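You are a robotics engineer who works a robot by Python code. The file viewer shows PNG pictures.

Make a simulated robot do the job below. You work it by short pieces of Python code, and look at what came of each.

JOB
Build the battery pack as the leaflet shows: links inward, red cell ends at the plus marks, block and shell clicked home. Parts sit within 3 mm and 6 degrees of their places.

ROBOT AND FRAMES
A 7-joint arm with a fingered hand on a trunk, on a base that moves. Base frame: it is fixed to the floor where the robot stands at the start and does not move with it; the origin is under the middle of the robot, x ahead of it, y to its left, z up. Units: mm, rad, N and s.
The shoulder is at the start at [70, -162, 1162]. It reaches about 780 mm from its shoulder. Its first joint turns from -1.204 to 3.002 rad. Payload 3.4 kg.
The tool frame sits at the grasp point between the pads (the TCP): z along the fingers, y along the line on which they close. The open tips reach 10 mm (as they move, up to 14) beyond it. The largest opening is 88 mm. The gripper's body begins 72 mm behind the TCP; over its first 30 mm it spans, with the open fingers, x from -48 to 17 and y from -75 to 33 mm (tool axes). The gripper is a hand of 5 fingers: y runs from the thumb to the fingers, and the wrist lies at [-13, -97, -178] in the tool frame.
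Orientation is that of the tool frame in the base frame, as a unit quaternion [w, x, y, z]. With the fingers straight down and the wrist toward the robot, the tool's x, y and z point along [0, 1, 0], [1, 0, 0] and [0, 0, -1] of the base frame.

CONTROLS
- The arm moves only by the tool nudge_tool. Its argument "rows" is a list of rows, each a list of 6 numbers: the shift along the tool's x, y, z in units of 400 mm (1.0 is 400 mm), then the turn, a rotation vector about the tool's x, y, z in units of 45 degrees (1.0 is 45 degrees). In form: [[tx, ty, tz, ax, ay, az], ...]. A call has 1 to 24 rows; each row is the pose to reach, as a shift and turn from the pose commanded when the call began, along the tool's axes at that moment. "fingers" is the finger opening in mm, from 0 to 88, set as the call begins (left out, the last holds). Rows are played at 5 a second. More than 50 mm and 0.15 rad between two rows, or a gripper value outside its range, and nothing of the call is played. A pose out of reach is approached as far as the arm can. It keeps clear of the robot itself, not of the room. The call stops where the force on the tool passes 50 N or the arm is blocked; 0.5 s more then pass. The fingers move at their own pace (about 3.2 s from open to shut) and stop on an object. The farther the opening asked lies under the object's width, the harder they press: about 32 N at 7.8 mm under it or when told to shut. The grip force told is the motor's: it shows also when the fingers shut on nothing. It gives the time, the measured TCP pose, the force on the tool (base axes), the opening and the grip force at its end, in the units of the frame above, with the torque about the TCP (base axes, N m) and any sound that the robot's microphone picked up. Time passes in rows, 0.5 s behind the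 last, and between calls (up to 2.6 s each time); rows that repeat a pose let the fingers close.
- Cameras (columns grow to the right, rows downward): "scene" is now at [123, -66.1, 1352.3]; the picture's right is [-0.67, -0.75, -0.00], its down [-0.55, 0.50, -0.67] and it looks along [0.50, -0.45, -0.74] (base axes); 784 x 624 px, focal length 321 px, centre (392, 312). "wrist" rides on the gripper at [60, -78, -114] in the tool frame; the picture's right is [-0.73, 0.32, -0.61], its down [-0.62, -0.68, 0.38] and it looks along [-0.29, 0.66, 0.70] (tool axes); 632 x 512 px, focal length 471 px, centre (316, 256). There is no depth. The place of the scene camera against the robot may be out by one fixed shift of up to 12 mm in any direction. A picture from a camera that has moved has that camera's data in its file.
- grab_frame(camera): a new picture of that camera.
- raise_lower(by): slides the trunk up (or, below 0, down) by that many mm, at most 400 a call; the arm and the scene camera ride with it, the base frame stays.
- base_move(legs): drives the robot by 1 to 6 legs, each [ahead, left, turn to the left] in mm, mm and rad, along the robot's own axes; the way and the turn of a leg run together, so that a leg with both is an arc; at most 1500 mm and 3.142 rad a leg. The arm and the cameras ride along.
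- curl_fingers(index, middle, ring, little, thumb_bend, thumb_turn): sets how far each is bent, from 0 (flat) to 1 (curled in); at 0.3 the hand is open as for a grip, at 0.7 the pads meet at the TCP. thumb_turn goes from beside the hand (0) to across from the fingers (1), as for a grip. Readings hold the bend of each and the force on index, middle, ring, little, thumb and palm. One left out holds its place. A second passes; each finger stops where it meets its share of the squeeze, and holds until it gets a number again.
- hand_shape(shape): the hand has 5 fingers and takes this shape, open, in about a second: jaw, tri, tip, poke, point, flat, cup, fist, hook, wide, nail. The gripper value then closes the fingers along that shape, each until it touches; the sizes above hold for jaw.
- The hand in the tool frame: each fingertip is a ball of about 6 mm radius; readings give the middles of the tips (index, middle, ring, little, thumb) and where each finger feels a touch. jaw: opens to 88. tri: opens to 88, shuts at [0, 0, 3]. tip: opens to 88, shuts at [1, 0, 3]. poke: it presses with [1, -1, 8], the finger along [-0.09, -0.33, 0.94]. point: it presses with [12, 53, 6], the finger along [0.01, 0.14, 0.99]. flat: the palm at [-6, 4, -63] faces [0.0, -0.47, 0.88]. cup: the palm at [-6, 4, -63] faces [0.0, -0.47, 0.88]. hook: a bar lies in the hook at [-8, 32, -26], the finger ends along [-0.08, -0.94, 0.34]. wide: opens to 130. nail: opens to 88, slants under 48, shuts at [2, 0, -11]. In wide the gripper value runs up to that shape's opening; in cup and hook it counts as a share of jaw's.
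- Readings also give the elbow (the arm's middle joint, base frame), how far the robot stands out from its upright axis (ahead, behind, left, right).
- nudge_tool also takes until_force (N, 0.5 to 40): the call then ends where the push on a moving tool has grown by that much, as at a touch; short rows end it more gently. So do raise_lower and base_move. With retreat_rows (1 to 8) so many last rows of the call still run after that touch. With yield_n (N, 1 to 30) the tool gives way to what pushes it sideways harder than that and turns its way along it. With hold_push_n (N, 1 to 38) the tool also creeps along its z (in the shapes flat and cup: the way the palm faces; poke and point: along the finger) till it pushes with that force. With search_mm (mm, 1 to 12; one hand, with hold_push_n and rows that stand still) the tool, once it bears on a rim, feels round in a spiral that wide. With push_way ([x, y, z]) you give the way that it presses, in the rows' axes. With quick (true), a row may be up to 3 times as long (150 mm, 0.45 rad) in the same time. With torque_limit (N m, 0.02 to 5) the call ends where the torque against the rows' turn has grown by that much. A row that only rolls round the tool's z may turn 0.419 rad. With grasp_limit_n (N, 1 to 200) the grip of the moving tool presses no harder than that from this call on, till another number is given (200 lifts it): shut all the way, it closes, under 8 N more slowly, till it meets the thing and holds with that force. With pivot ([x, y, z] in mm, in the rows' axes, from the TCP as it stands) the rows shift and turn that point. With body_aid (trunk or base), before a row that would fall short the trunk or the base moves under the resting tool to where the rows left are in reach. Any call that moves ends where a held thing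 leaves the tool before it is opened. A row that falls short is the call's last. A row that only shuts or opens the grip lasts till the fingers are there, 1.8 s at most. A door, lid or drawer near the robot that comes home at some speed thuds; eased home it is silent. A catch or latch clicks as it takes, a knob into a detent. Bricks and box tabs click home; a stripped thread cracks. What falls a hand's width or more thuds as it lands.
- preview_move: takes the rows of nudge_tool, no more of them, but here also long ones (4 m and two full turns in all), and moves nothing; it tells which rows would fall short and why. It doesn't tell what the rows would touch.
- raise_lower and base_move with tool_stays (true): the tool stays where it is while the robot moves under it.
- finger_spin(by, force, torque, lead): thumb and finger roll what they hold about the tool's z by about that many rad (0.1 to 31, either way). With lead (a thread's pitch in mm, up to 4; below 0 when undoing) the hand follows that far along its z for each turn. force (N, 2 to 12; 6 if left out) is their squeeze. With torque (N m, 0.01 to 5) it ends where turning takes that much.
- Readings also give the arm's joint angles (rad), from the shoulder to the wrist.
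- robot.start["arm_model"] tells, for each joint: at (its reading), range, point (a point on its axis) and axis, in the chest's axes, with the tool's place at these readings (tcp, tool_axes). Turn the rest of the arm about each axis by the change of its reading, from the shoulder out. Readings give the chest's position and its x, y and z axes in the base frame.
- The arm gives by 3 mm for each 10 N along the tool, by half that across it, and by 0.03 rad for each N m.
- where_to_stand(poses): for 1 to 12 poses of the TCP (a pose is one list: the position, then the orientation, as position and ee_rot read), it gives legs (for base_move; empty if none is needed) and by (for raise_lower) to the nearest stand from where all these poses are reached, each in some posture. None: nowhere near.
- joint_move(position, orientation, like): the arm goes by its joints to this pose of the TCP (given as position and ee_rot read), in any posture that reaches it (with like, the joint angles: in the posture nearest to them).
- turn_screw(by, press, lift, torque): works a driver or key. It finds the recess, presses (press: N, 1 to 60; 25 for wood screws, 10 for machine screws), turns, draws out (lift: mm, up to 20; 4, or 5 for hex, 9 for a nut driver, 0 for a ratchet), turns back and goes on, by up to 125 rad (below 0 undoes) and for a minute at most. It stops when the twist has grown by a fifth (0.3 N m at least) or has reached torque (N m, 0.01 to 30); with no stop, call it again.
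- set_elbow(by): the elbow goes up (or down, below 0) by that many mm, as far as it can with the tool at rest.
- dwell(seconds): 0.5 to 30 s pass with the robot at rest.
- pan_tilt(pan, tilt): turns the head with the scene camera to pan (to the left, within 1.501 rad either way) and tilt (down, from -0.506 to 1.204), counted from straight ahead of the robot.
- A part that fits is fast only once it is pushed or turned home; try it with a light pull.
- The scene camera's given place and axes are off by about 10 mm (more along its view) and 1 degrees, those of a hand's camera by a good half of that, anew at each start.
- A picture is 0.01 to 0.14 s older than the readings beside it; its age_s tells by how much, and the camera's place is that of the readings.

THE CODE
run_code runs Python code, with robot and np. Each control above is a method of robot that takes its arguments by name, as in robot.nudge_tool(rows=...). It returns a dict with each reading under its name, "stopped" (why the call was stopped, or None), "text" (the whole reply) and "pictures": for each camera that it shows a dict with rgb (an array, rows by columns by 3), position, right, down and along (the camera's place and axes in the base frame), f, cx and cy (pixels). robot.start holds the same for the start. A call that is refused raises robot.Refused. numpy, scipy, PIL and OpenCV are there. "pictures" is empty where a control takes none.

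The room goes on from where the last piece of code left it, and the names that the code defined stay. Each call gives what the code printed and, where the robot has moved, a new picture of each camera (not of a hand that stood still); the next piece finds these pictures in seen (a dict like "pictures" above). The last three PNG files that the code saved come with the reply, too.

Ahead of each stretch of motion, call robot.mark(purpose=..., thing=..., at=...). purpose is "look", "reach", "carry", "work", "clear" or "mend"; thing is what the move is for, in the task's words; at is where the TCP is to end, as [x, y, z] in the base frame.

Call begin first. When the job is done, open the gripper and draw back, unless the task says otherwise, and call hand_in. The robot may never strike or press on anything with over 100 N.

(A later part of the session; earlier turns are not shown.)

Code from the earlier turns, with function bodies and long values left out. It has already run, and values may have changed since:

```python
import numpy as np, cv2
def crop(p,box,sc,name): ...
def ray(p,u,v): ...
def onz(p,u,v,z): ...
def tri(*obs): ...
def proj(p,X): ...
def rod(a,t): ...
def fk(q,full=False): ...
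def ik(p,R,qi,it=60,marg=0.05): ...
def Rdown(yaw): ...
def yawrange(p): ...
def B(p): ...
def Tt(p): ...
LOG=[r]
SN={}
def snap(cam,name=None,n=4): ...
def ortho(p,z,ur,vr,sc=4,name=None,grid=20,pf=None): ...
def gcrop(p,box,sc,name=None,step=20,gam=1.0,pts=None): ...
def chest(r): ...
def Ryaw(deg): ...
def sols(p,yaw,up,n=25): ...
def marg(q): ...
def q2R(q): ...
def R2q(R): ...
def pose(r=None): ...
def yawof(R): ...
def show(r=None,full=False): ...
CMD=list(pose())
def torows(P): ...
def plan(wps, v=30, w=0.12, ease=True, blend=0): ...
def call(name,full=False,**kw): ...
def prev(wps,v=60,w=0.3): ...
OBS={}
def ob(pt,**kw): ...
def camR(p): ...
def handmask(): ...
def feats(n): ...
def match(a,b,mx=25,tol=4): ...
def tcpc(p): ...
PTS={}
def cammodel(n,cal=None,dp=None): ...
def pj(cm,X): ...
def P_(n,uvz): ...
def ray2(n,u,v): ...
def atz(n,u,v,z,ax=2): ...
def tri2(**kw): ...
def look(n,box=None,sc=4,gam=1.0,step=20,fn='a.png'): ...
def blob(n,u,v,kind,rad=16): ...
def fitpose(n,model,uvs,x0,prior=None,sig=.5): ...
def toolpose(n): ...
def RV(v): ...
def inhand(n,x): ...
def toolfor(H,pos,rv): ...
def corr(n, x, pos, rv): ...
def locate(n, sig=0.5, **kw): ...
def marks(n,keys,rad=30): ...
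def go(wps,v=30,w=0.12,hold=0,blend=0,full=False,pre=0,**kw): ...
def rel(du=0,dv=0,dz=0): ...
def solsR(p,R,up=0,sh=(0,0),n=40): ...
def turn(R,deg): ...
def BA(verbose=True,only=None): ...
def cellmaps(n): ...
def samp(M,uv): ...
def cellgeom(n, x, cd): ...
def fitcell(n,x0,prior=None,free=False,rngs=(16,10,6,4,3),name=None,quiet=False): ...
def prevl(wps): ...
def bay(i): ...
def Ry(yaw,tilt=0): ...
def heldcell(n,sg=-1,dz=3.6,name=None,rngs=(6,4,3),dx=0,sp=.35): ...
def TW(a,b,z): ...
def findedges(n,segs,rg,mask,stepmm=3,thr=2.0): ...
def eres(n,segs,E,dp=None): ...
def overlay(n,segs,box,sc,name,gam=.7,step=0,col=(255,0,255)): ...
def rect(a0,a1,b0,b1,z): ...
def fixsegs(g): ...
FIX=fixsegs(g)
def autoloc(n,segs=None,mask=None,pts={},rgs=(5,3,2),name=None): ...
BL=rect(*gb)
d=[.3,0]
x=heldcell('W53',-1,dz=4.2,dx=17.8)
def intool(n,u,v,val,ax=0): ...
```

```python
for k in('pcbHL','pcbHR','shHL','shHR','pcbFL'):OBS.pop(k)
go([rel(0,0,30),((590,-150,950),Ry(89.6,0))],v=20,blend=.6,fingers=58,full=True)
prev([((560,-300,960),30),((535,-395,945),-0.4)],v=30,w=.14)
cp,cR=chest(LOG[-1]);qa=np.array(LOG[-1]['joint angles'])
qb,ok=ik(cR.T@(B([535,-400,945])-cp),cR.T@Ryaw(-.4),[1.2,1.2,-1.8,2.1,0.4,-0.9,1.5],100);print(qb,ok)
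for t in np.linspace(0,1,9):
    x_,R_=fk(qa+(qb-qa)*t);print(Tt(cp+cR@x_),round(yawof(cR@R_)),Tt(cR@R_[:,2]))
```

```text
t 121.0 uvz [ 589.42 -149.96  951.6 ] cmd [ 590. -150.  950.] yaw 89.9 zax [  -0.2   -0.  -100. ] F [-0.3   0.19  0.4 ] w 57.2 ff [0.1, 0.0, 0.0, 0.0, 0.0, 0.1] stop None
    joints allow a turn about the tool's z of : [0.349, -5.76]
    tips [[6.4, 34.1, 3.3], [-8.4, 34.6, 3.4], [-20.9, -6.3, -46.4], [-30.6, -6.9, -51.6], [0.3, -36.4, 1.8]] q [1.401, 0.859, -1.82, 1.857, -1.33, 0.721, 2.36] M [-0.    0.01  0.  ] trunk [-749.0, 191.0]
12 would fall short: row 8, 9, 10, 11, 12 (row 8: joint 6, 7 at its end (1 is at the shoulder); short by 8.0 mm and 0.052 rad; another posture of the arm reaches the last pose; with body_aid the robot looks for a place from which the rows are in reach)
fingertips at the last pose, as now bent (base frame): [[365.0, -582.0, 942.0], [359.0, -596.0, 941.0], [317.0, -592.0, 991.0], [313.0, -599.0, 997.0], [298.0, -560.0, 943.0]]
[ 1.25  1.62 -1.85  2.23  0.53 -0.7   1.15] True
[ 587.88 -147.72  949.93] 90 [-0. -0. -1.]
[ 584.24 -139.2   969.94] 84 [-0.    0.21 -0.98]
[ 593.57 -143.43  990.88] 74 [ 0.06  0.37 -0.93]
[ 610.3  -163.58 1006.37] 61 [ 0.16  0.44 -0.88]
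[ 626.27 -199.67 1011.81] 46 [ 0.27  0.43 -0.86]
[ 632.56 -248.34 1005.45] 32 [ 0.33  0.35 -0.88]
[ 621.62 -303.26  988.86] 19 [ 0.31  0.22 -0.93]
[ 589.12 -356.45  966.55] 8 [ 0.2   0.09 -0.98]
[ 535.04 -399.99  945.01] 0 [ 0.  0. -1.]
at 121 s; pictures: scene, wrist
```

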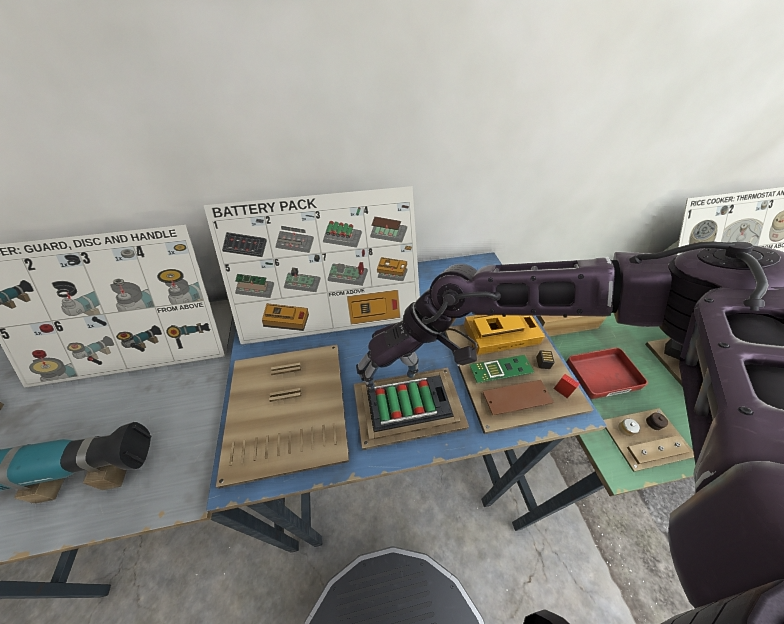

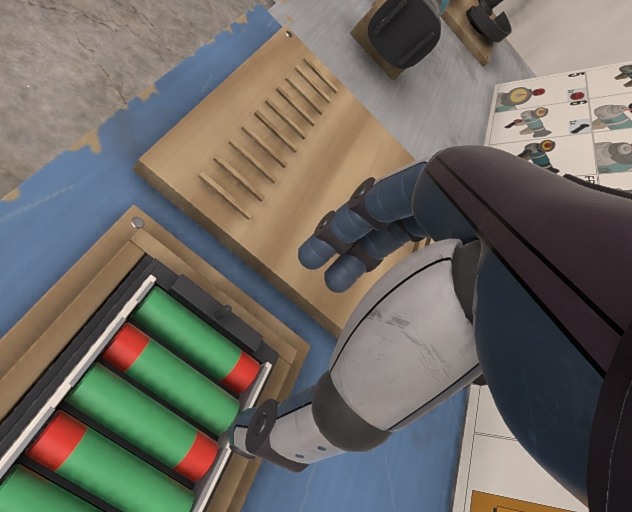

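```python
robot.mark(purpose='reach',thing='insulating sheet',at=B([547,-394,868]).tolist())
tp_=B([548,-405,960])
qb,ok=ik(cR.T@(tp_-cp),cR.T@Ryaw(-.4),[1.4,1.3,-1.9,2.2,0.5,-0.9,1.4],100);print(qb,ok)
r=robot.joint_move(position=tp_.tolist(),orientation=R2q(Ryaw(-.4)),like=qb.tolist());r.pop('pictures',None)
CMD[0],CMD[1]=tp_,Ryaw(-.4);r['cmd']=tuple(CMD);LOG.append(r);show(r,True)
look('W55',(0,100,520,512),2.7)
```

```text
[ 1.44  1.62 -1.95  2.2   0.65 -0.72  1.04] True
t 124.3 uvz [ 549.18 -404.66  960.2 ] cmd [ 548. -405.  960.] yaw -0.6 zax [   0.1    0.2 -100. ] F [0.09 0.04 0.2 ] w 57.4 ff [0.0, 0.0, 0.0, 0.1, 0.0, 0.0] stop None
    tips [[6.4, 34.1, 3.3], [-8.4, 34.6, 3.4], [-20.9, -6.3, -46.4], [-30.6, -6.9, -51.6], [0.3, -36.4, 1.8]] q [1.358, 1.614, -1.876, 2.211, 0.641, -0.723, 1.056] M [0.04 0.02 0.01] trunk [-749.0, 191.0]
W55 camTCP [ 549.36 -405.96  959.3 ] yaw -0.51 zax [   0.1    0.3 -100. ]
at 124 s; pictures: scene, wrist, a.png
```

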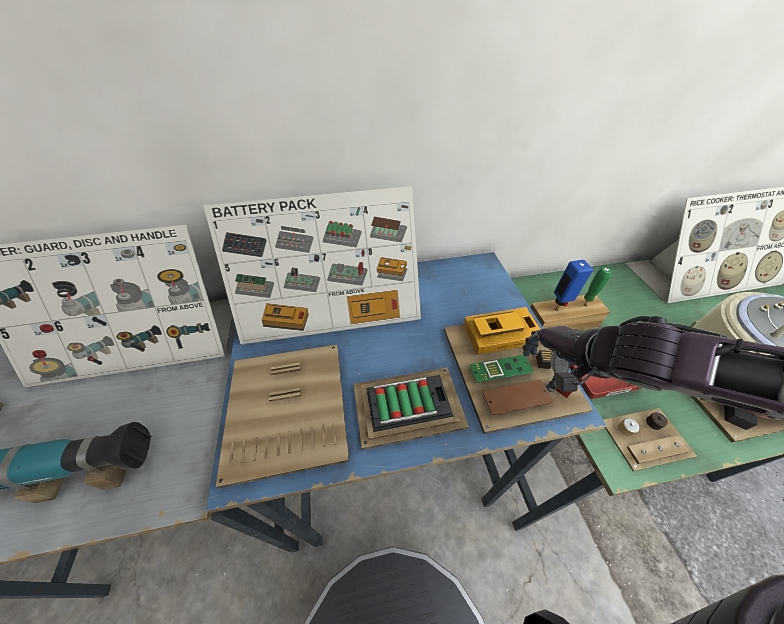

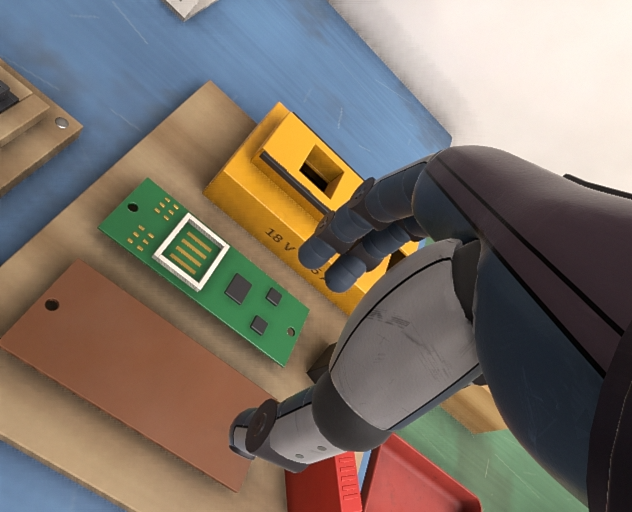

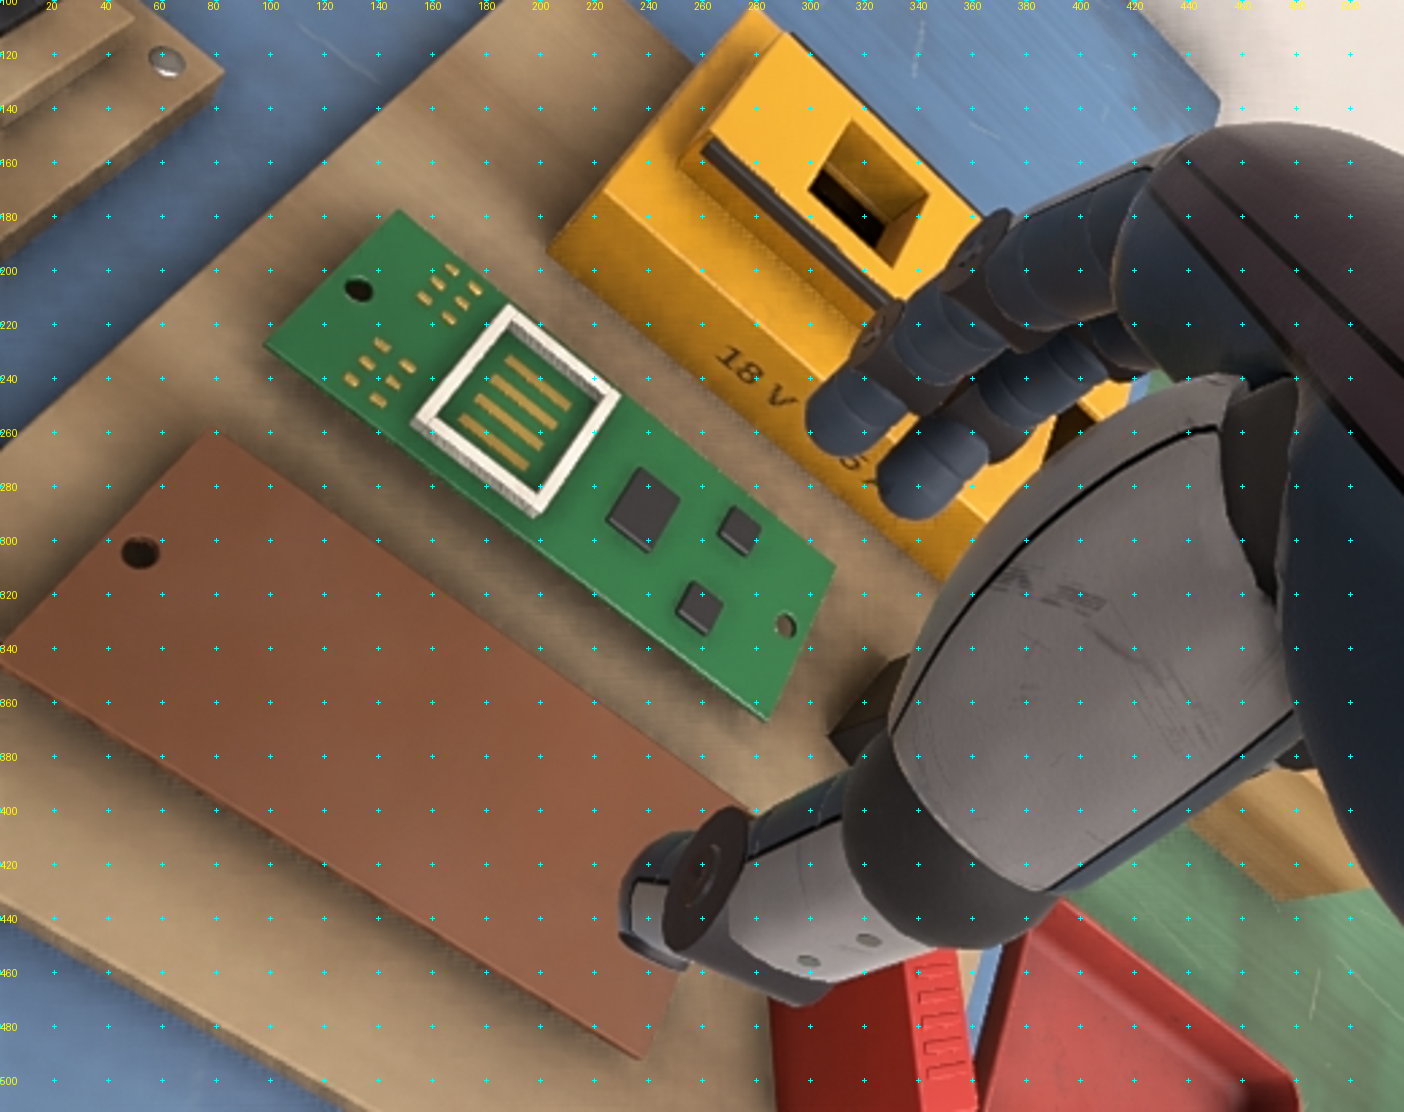

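```python
go([((545,-394,900),-.4)],v=22,full=True)
look('W56',(0,80,440,512),3.1)
gcrop(SN['W55'],(0,165,320,375),4.4,'b.png');
```

```text
t 125.6 uvz [ 543.7  -393.42  899.6 ] cmd [ 545. -394.  900.] yaw -0.6 zax [   0.1    0.2 -100. ] F [-0.41  0.69 -0.1 ] w 57.4 ff [0.1, 0.0, 0.0, 0.0, 0.0, 0.0] stop None
    joints allow a turn about the tool's z of : [0.873, -0.349]
    tips [[6.4, 34.1, 3.3], [-8.4, 34.6, 3.4], [-20.9, -6.3, -46.4], [-30.6, -6.9, -51.6], [0.3, -36.4, 1.8]] q [1.22, 1.491, -1.962, 2.128, 0.302, -0.658, 1.374] M [-0.   -0.02  0.02] trunk [-749.0, 191.0]
W56 camTCP [ 545.53 -393.46  899.42] yaw -0.61 zax [   0.2    0.2 -100. ]
at 126 s; pictures: scene, wrist, a.png, b.png
```

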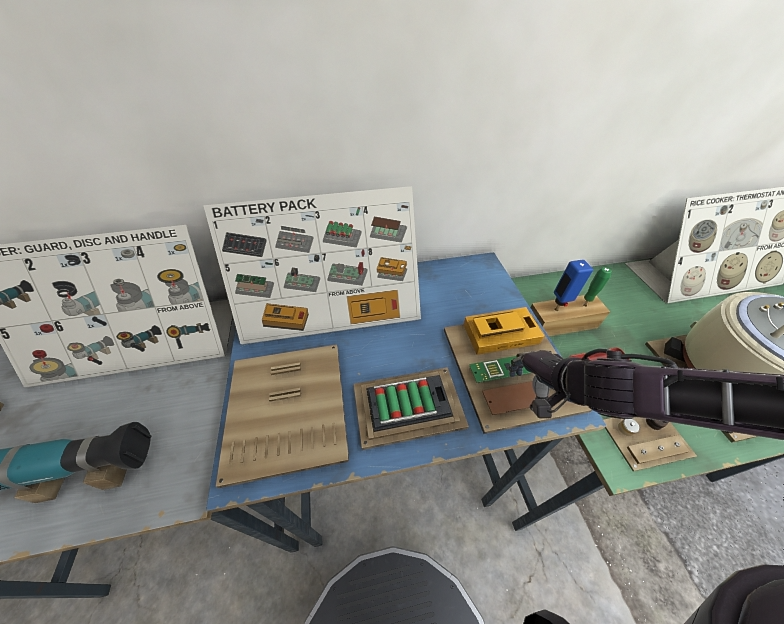

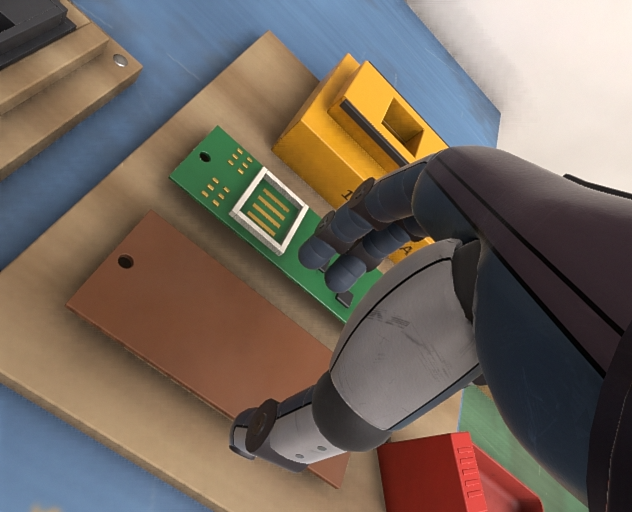

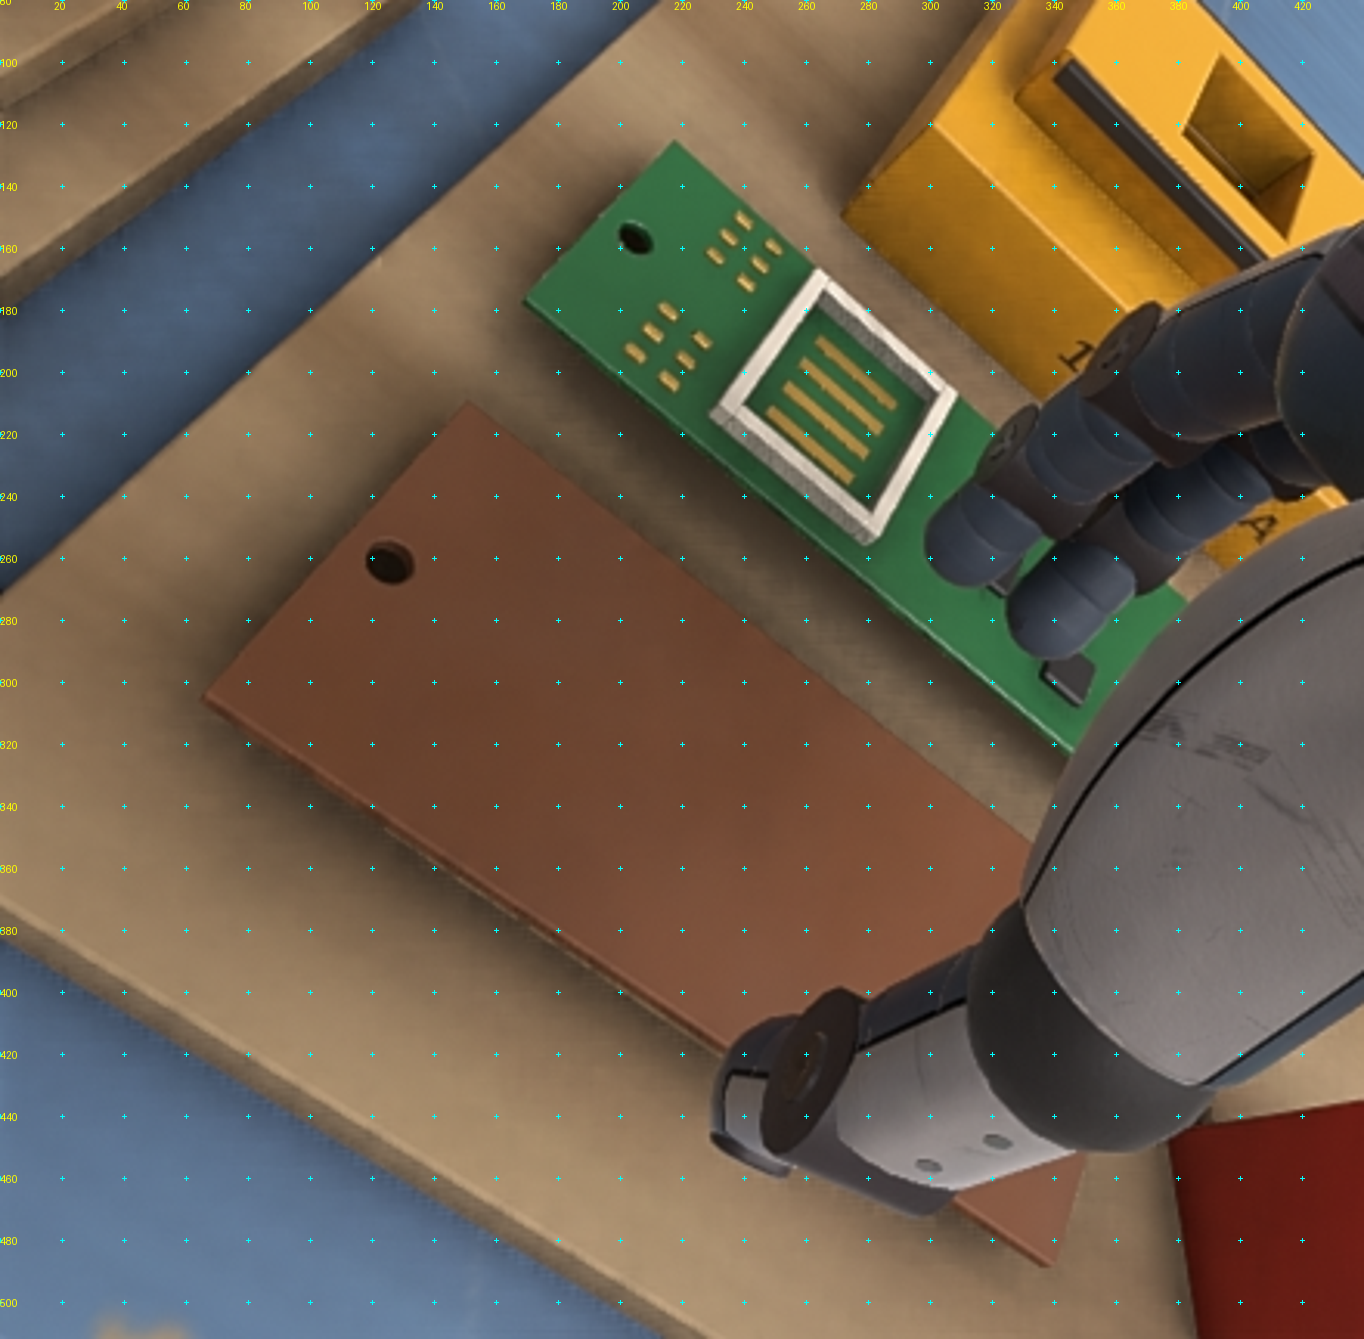

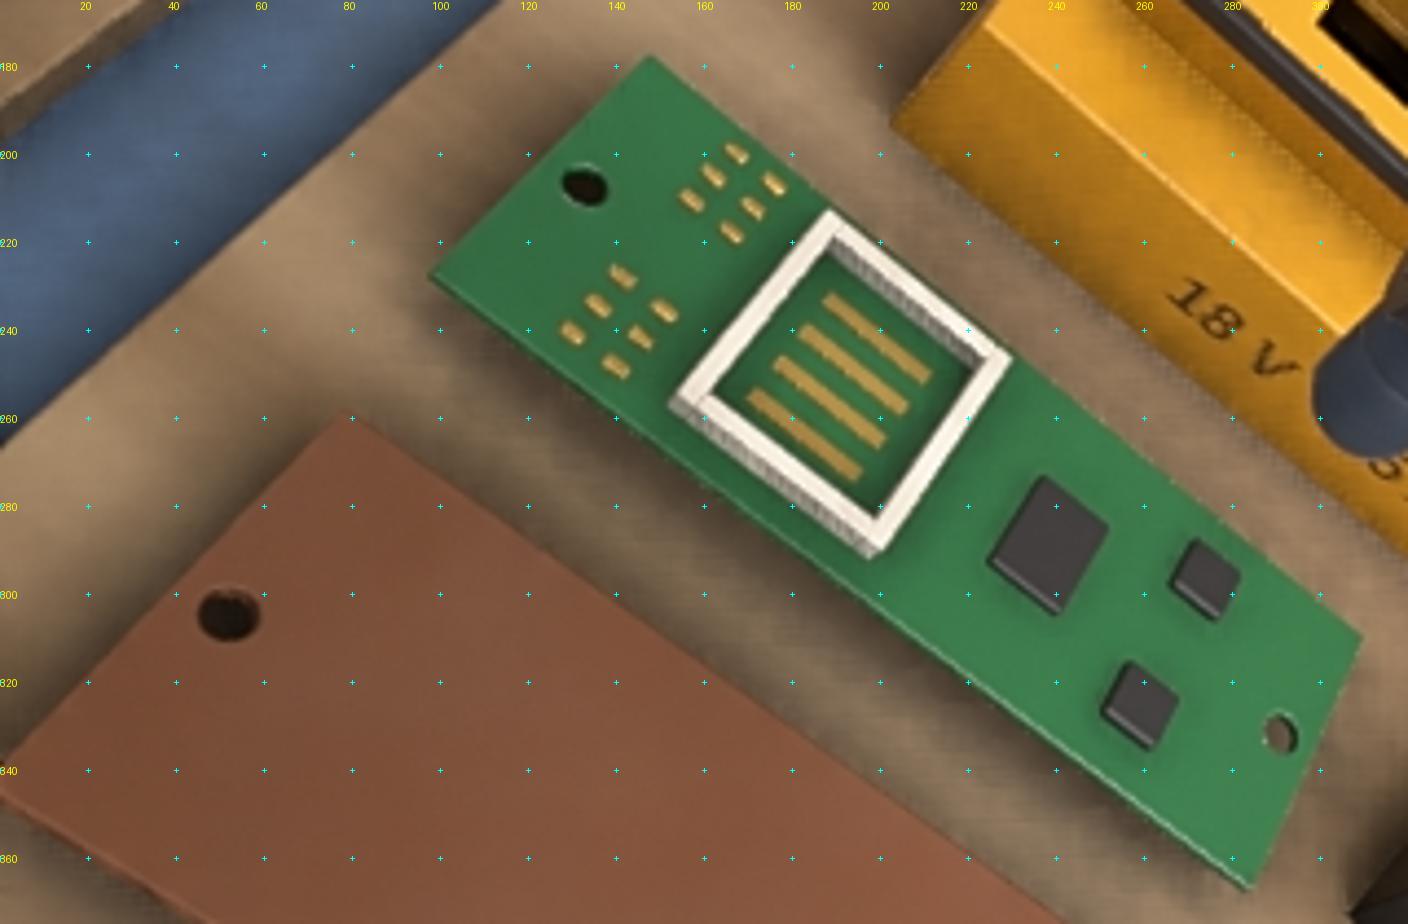

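```python
ob('fixscrewFR',W55=(61.7,122.3),W56=(120,60.5),W30=(277,96))
ob('pcbHL',W29=(323.7,88),W30=(351.5,67.2),W55=(133,207),W56=(205.2,156.3),W9=(433,491))
ob('pcbHR',W29=(369,25),W30=(393,5.8),W55=(291,331.5))
ob('shHL',W29=(397.7,157.3),W30=(428,142),W55=(52,304.2),W56=(125.8,261.2))
ob('shHR',W29=(425.8,84),W30=(451,68),S1=(565.5,363.2))
ob('pcbFL',W29=(294.5,65.3),W30=(322,42.5),W55=(147.7,177),W56=(217.5,125),W9=(432.5,452.3))
ob('pcbNL',W29=(345.7,116.3),W30=(374.5,98.3),W55=(98,226.7),W56=(169,176.5))
ob('pcbNR',W29=(389.3,44.5),W30=(413,25),W55=(284.7,366));ob('pcbFR',W29=(351.5,1),W55=(309.7,309.5))
ob('shFL',W29=(370,135.7),W30=(399.5,118),W55=(79,258),W56=(151,209));ob('shNR',W29=(445.7,102.5),W30=(471,87),W55=(238.3,491),W56=(340.7,486.7))
ob('sockFL',W29=(334,31.5),W30=(359.8,9),W55=(188.3,212.2),W56=(264.5,166),W9=(466.3,481));ob('sockNR',W29=(369,69.3),W30=(395.7,49.8),W55=(200.7,289),W56=(284,252.3))
OBS['sockFL']['W29']=(319,48.3);OBS['sockFL']['W30']=(345.7,26);ob('sockFR',W29=(334,31.5),W30=(359.8,9),W55=(230,246.2),W56=(309,206.5))
ob('shellNLb',W29=(272.3,29),W55=(202,193),W56=(271,149.3),W9=(453.3,439.5));ob('shellNLt',W55=(223.7,170),W56=(301,119.3),W9=(487.8,435))
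ob('pinLtop',W30=(282.3,426.3));ob('ledgeNLi',W30=(327.5,466.3));ob('ledgeFLo',W30=(177,401));ob('m4',W30=(277.3,235))
ob('winFL',W55=(315.7,144),W56=(393.5,97.5));ob('winNL',W55=(299,169.7),W56=(381.3,123));ob('winFR',W55=(343.7,171.7),W56=(423.7,129.3));ob('winNR',W55=(330.7,199),W56=(415.3,157))
OBS['frameFL'].pop('W29')
BA(only=['W55','W56'])
print(toolpose('W56')[0],atz('W56',66.3,303,PTS['shFL'][2]))
```

```text
cost 328 m 1690 it 6 pruned 0
W [  5.39   3.76 -12.14   0.57   0.02  -0.16  -0.04   0.2 ] sd [0.39 0.31 0.56 0.06 0.08 0.06 0.14 0.18]
S [10.35  4.03 12.13  0.09  0.13  0.62 -0.    0.28]
W55 [ 0.28  0.26 -0.23] [-0.05 -0.01 -0.01]
W56 [-0.2  -0.57 -0.04] [0.04 0.03 0.02]
fixscrewFR [ 636.06 -276.7   853.5 ] sd [0.3 0.4 0.6] res 1.5
pcbHL [ 613.77 -333.03  864.43] sd [0.3 0.4 0.6] res 0.3
pcbHR [ 612.55 -445.04  864.44] sd [0.4 0.6 0.7] res 0.3
shHL [ 547.53 -336.29  865.41] sd [0.3 0.4 0.6] res 0.2
pcbFL [ 635.46 -327.92  864.22] sd [0.3 0.4 0.6] res 0.5
pcbNL [ 592.01 -327.57  864.16] sd [0.3 0.4 0.6] res 1.1
pcbNR [ 591.38 -450.14  864.39] sd [0.4 0.6 0.8] res 1.2
pcbFR [ 634.11 -450.54  864.5 ] sd [0.5 0.7 0.8] res 0.2
shFL [ 572.3  -331.    865.26] sd [0.3 0.4 0.6] res 0.6
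shNR [ 523.05 -453.27  865.58] sd [0.4 0.6 0.8] res 0.7
sockFL [ 630.99 -356.51  868.16] sd [0.4 0.4 0.6] res 0.6
sockNR [ 595.99 -385.78  868.68] sd [0.4 0.5 0.7] res 0.2
sockFR [ 630.35 -386.19  868.64] sd [0.4 0.5 0.7] res 0.3
shellNLb [ 660.39 -356.15  854.13] sd [0.4 0.5 0.7] res 0.2
shellNLt [ 660.27 -356.39  882.02] sd [0.4 0.5 0.7] res 0.4
winFL [ 720.85 -391.62  895.93] sd [1.5 1.1 1.2] res 0.0
winNL [ 688.79 -390.98  896.52] sd [1.2 1.  1.1] res 0.2
winFR [ 717.96 -417.62  897.32] sd [1.4 1.3 1.2] res 0.0
winNR [ 687.17 -417.83  897.65] sd [1.2 1.1 1.1] res 0.0
[ 545.33 -394.03  899.39] [ 523.14 -330.7   865.26]
at 126 s; pictures: none, as the robot has not moved
```

```python
go([((545.4,-392.6,880),0.1),((545.4,-392.6,867.6),0.1)],v=10,until_force=4,full=True)
look('W57',(60,100,440,480),3.5)
```

```text
t 127.4 uvz [ 544.44 -392.88  867.1 ] cmd [ 545.4 -392.6  867.6] yaw -0.2 zax [   0.3    0.5 -100. ] F [ 0.52  0.56 -0.4 ] w 57.4 ff [0.0, 0.0, 0.0, 0.1, 0.0, 0.0] stop None
    joints allow a turn about the tool's z of : [0.873, -0.349]
    tips [[6.4, 34.1, 3.3], [-8.4, 34.6, 3.4], [-20.9, -6.3, -46.4], [-30.6, -6.9, -51.6], [0.3, -36.4, 1.8]] q [1.129, 1.415, -1.969, 2.039, 0.152, -0.614, 1.515] M [ 0.01 -0.01  0.  ] trunk [-749.0, 191.0]
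W57 camTCP [ 545.21 -394.28  866.97] yaw -0.05 zax [   0.     0.3 -100. ]
at 127 s; pictures: scene, wrist, a.png
```

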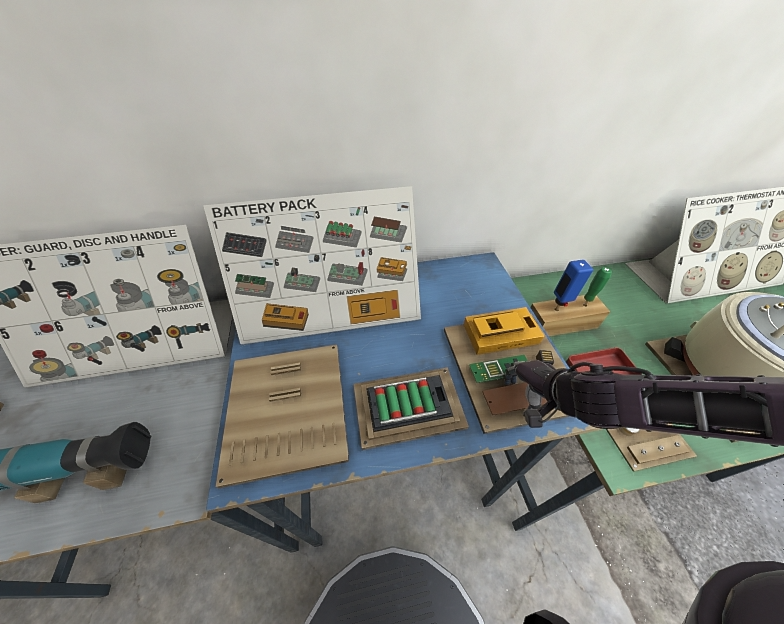

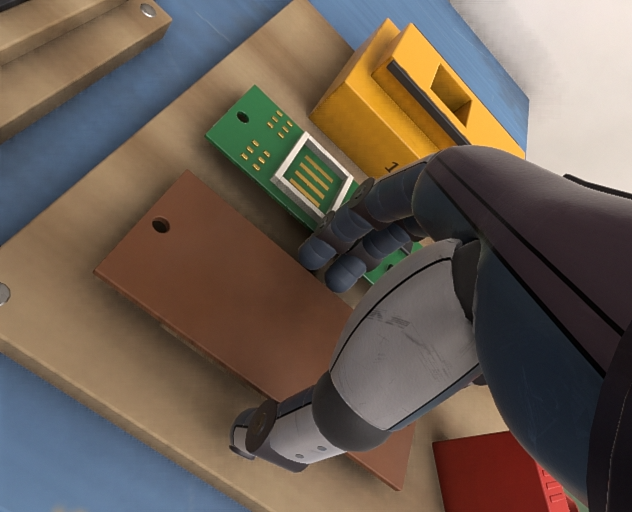

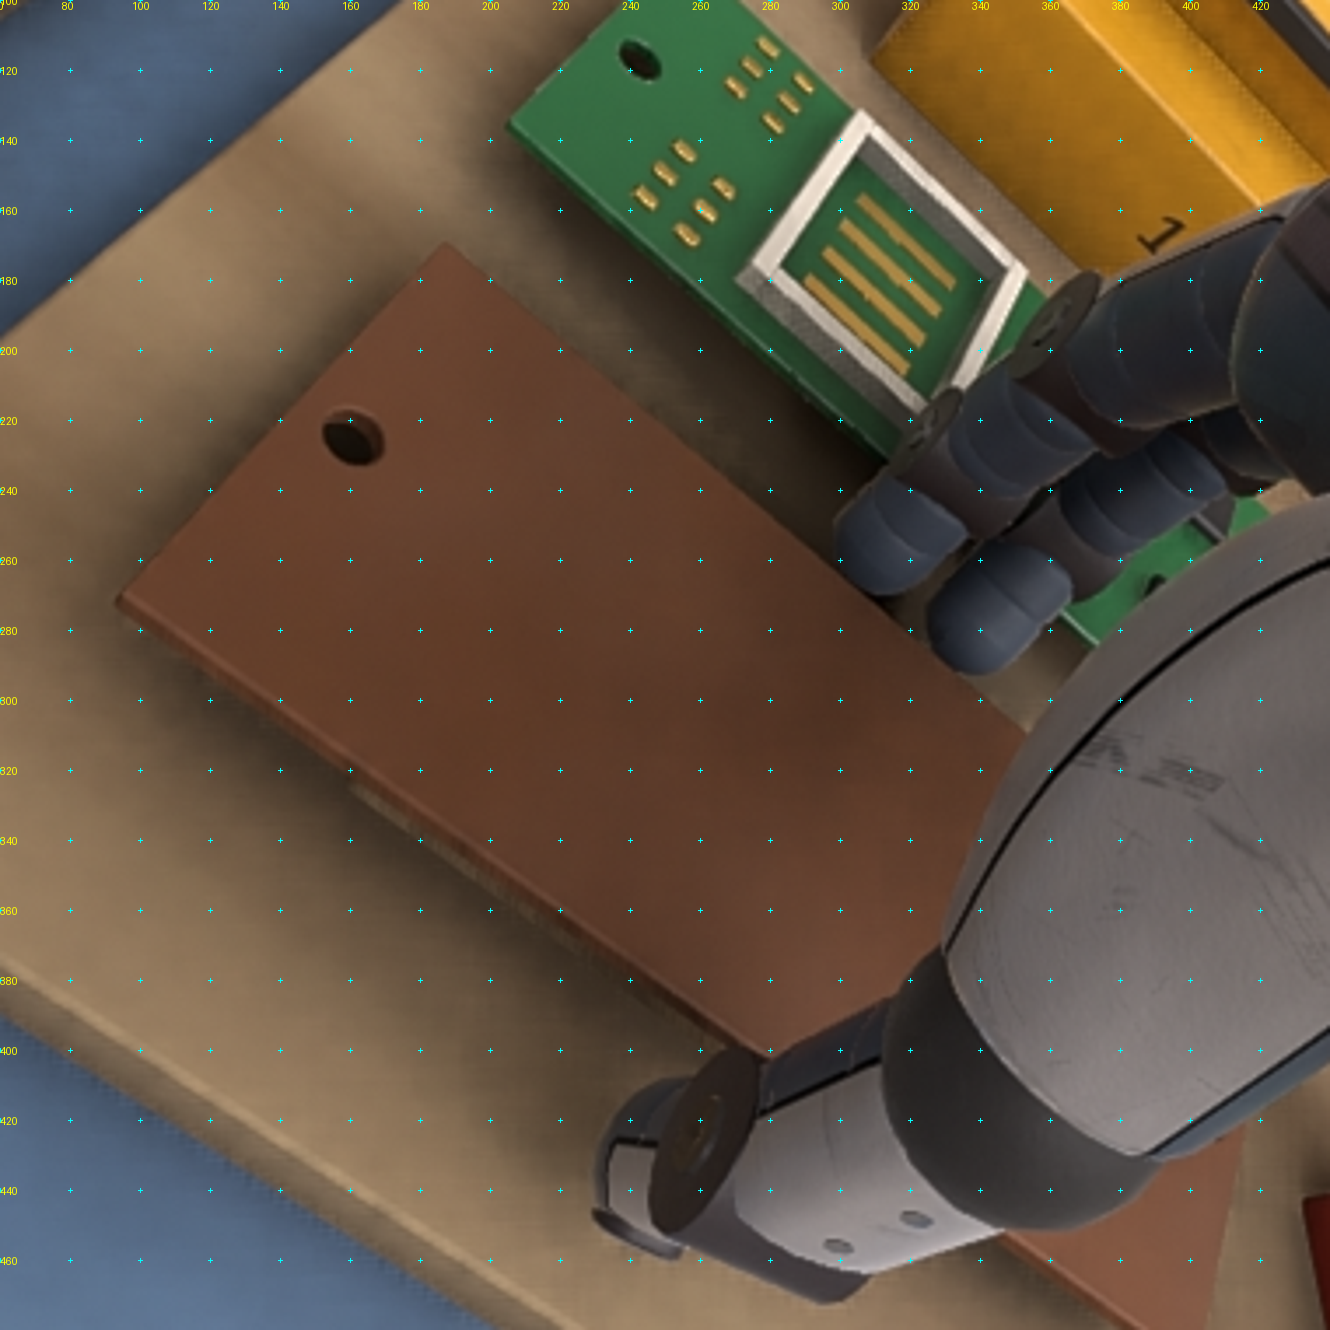

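```python
locate('W57',shHL=(161,224.3),pcbHL=(243,116.7),shFL=(187.3,168.7),sockFL=(306,131),sockFR=(354,177.5),pcbNL=(205,135),shellNLb=(309.5,117.5),shNR=(403,489))
p,R=toolpose('W57')
go([rel(547.8-p[0],0,866.8-p[2])],v=1.5,fingers=0,grasp_limit_n=7,hold=5,full=True)
look('W58',(60,120,440,500),3.5)
```

```text
locate W57 [ 1.74  1.11 -0.54] [ 0.22 -0.12  0.04] res [ 0.   0.2 -0.1 -0.   0.2  0.2 -0.2 -0.1  0.4 -0.4  0.8 -0.3 -0.9 -0.1 -0.5  0.1] TCP [ 546.95 -393.16  866.43]
t 129.6 uvz [ 546.06 -392.6   867.2 ] cmd [ 546.25 -392.6   867.97] yaw -0.2 zax [  -0.1    0.3 -100. ] F [ 0.53 -0.21  1.1 ] w 45.5 ff [3.0, 3.5, 0.0, 0.0, 6.6, 0.0] stop None
    mean force : [0.11, -0.22, 1.58]
    touch : [[6.7, 24.1, 4.5], [-7.6, 23.4, 3.1], None, None, [0.0, -26.0, 3.9]]
    joints allow a turn about the tool's z of : [0.873, -0.349]
    tips [[6.0, 29.2, 3.4], [-7.5, 28.3, 3.6], [-21.1, -4.8, -55.1], [-31.2, -6.2, -58.8], [0.9, -30.3, 3.4]] q [1.133, 1.415, -1.967, 2.044, 0.161, -0.62, 1.508] M [ 0.03  0.   -0.01] trunk [-749.0, 191.0]
W58 camTCP [ 545.11 -392.61  869.22] yaw -0.12 zax [   0.2    0.4 -100. ]
at 130 s; pictures: scene, wrist, a.png
```

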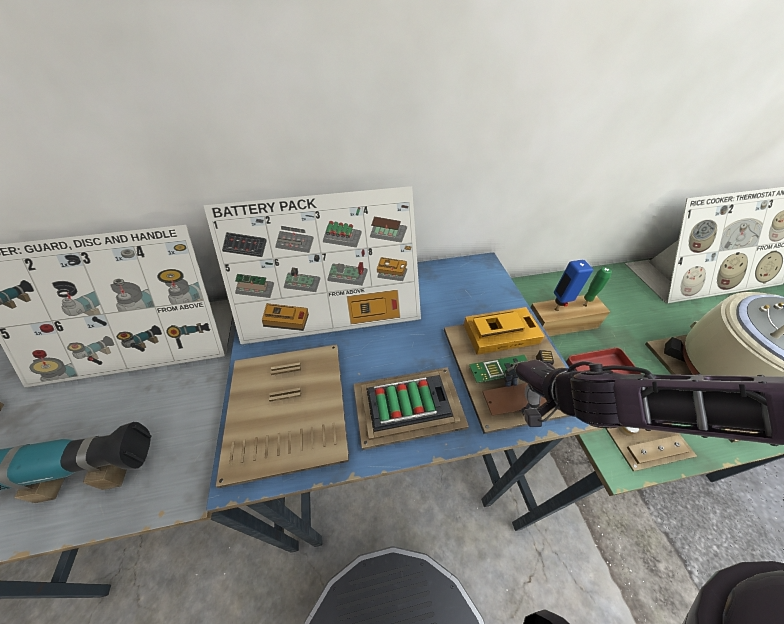

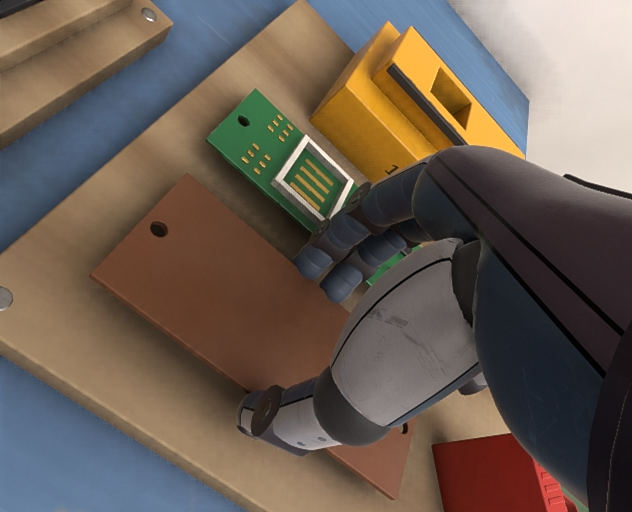

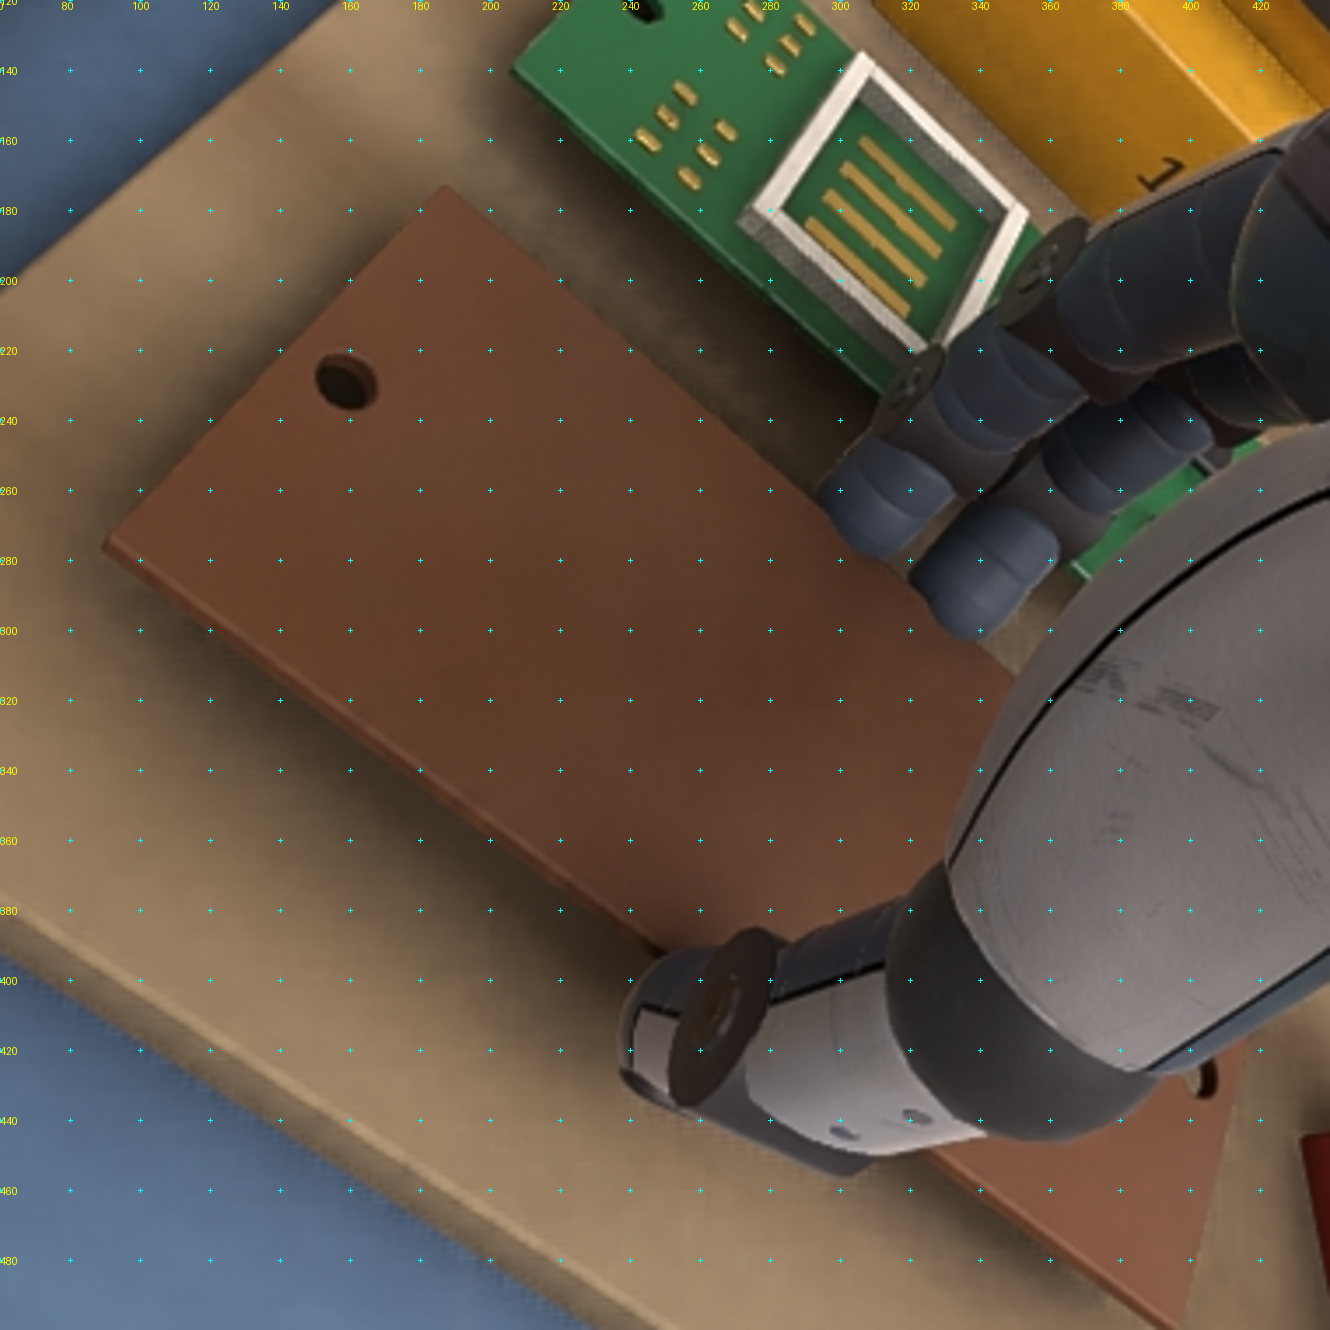

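```python
robot.mark(purpose='carry',thing='insulating sheet',at=B([581,-176,886]).tolist())
go([rel(0,0,25)],v=8,grasp_limit_n=9,full=True)
look('W59')
if LOG[-1]['finger forces'][4]>4:
    go([rel(0,5,22),((560,-330,922),-.4),((578,-210,920),-.4),((581,-176.5,903),-.4)],v=24,blend=.8,full=True)
    look('W60',(40,100,470,512),3.2,gam=.7)
```

```text
t 131.0 uvz [ 546.8  -394.02  893.6 ] cmd [ 546.25 -392.6   892.97] yaw -0.2 zax [   0.2    0.3 -100. ] F [ 0.04 -0.09 -0.8 ] w 38.2 ff [3.2, 4.3, 0.1, 0.1, 8.1, 0.0] stop None
    touch : [[6.7, 22.1, 3.2], [-6.9, 21.4, 2.8], None, None, [-4.5, -29.0, 9.2]]
    joints allow a turn about the tool's z of : [0.873, -0.349]
    tips [[7.3, 24.7, 2.8], [-7.0, 24.8, 2.6], [-20.9, -4.1, -54.2], [-31.2, -4.5, -59.0], [-0.6, -26.1, 2.5]] q [1.187, 1.475, -1.946, 2.107, 0.281, -0.642, 1.388] M [-0.01 -0.03 -0.02] trunk [-749.0, 191.0]
W59 camTCP [ 546.54 -393.8   893.93] yaw -0.06 zax [   0.2    0.3 -100. ]
t 134.5 uvz [ 580.68 -176.3   901.7 ] cmd [ 581.  -176.5  903. ] yaw -0.2 zax [   0.2    0.3 -100. ] F [-0.13  0.05 -1.2 ] w 38.1 ff [4.2, 3.9, 0.1, 0.1, 8.8, 0.0] stop None
    touch : [[6.7, 21.4, 3.0], [-8.2, 21.4, 2.5], None, None, [-3.6, -28.4, 9.0]]
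    joints allow a turn about the tool's z of : [1.047, -1.222]
    tips [[7.3, 24.7, 2.8], [-8.3, 24.6, 2.7], [-20.9, -4.1, -54.2], [-31.2, -4.5, -59.0], [-0.6, -26.1, 2.5]] q [1.18, 0.813, -1.868, 2.213, 0.318, -1.328, 1.712] M [ 0.01  0.03 -0.01] trunk [-749.0, 191.0]
W60 camTCP [ 580.97 -178.44  902.25] yaw -0.04 zax [   0.1    0.4 -100. ]
at 135 s; pictures: scene, wrist, a.png
```

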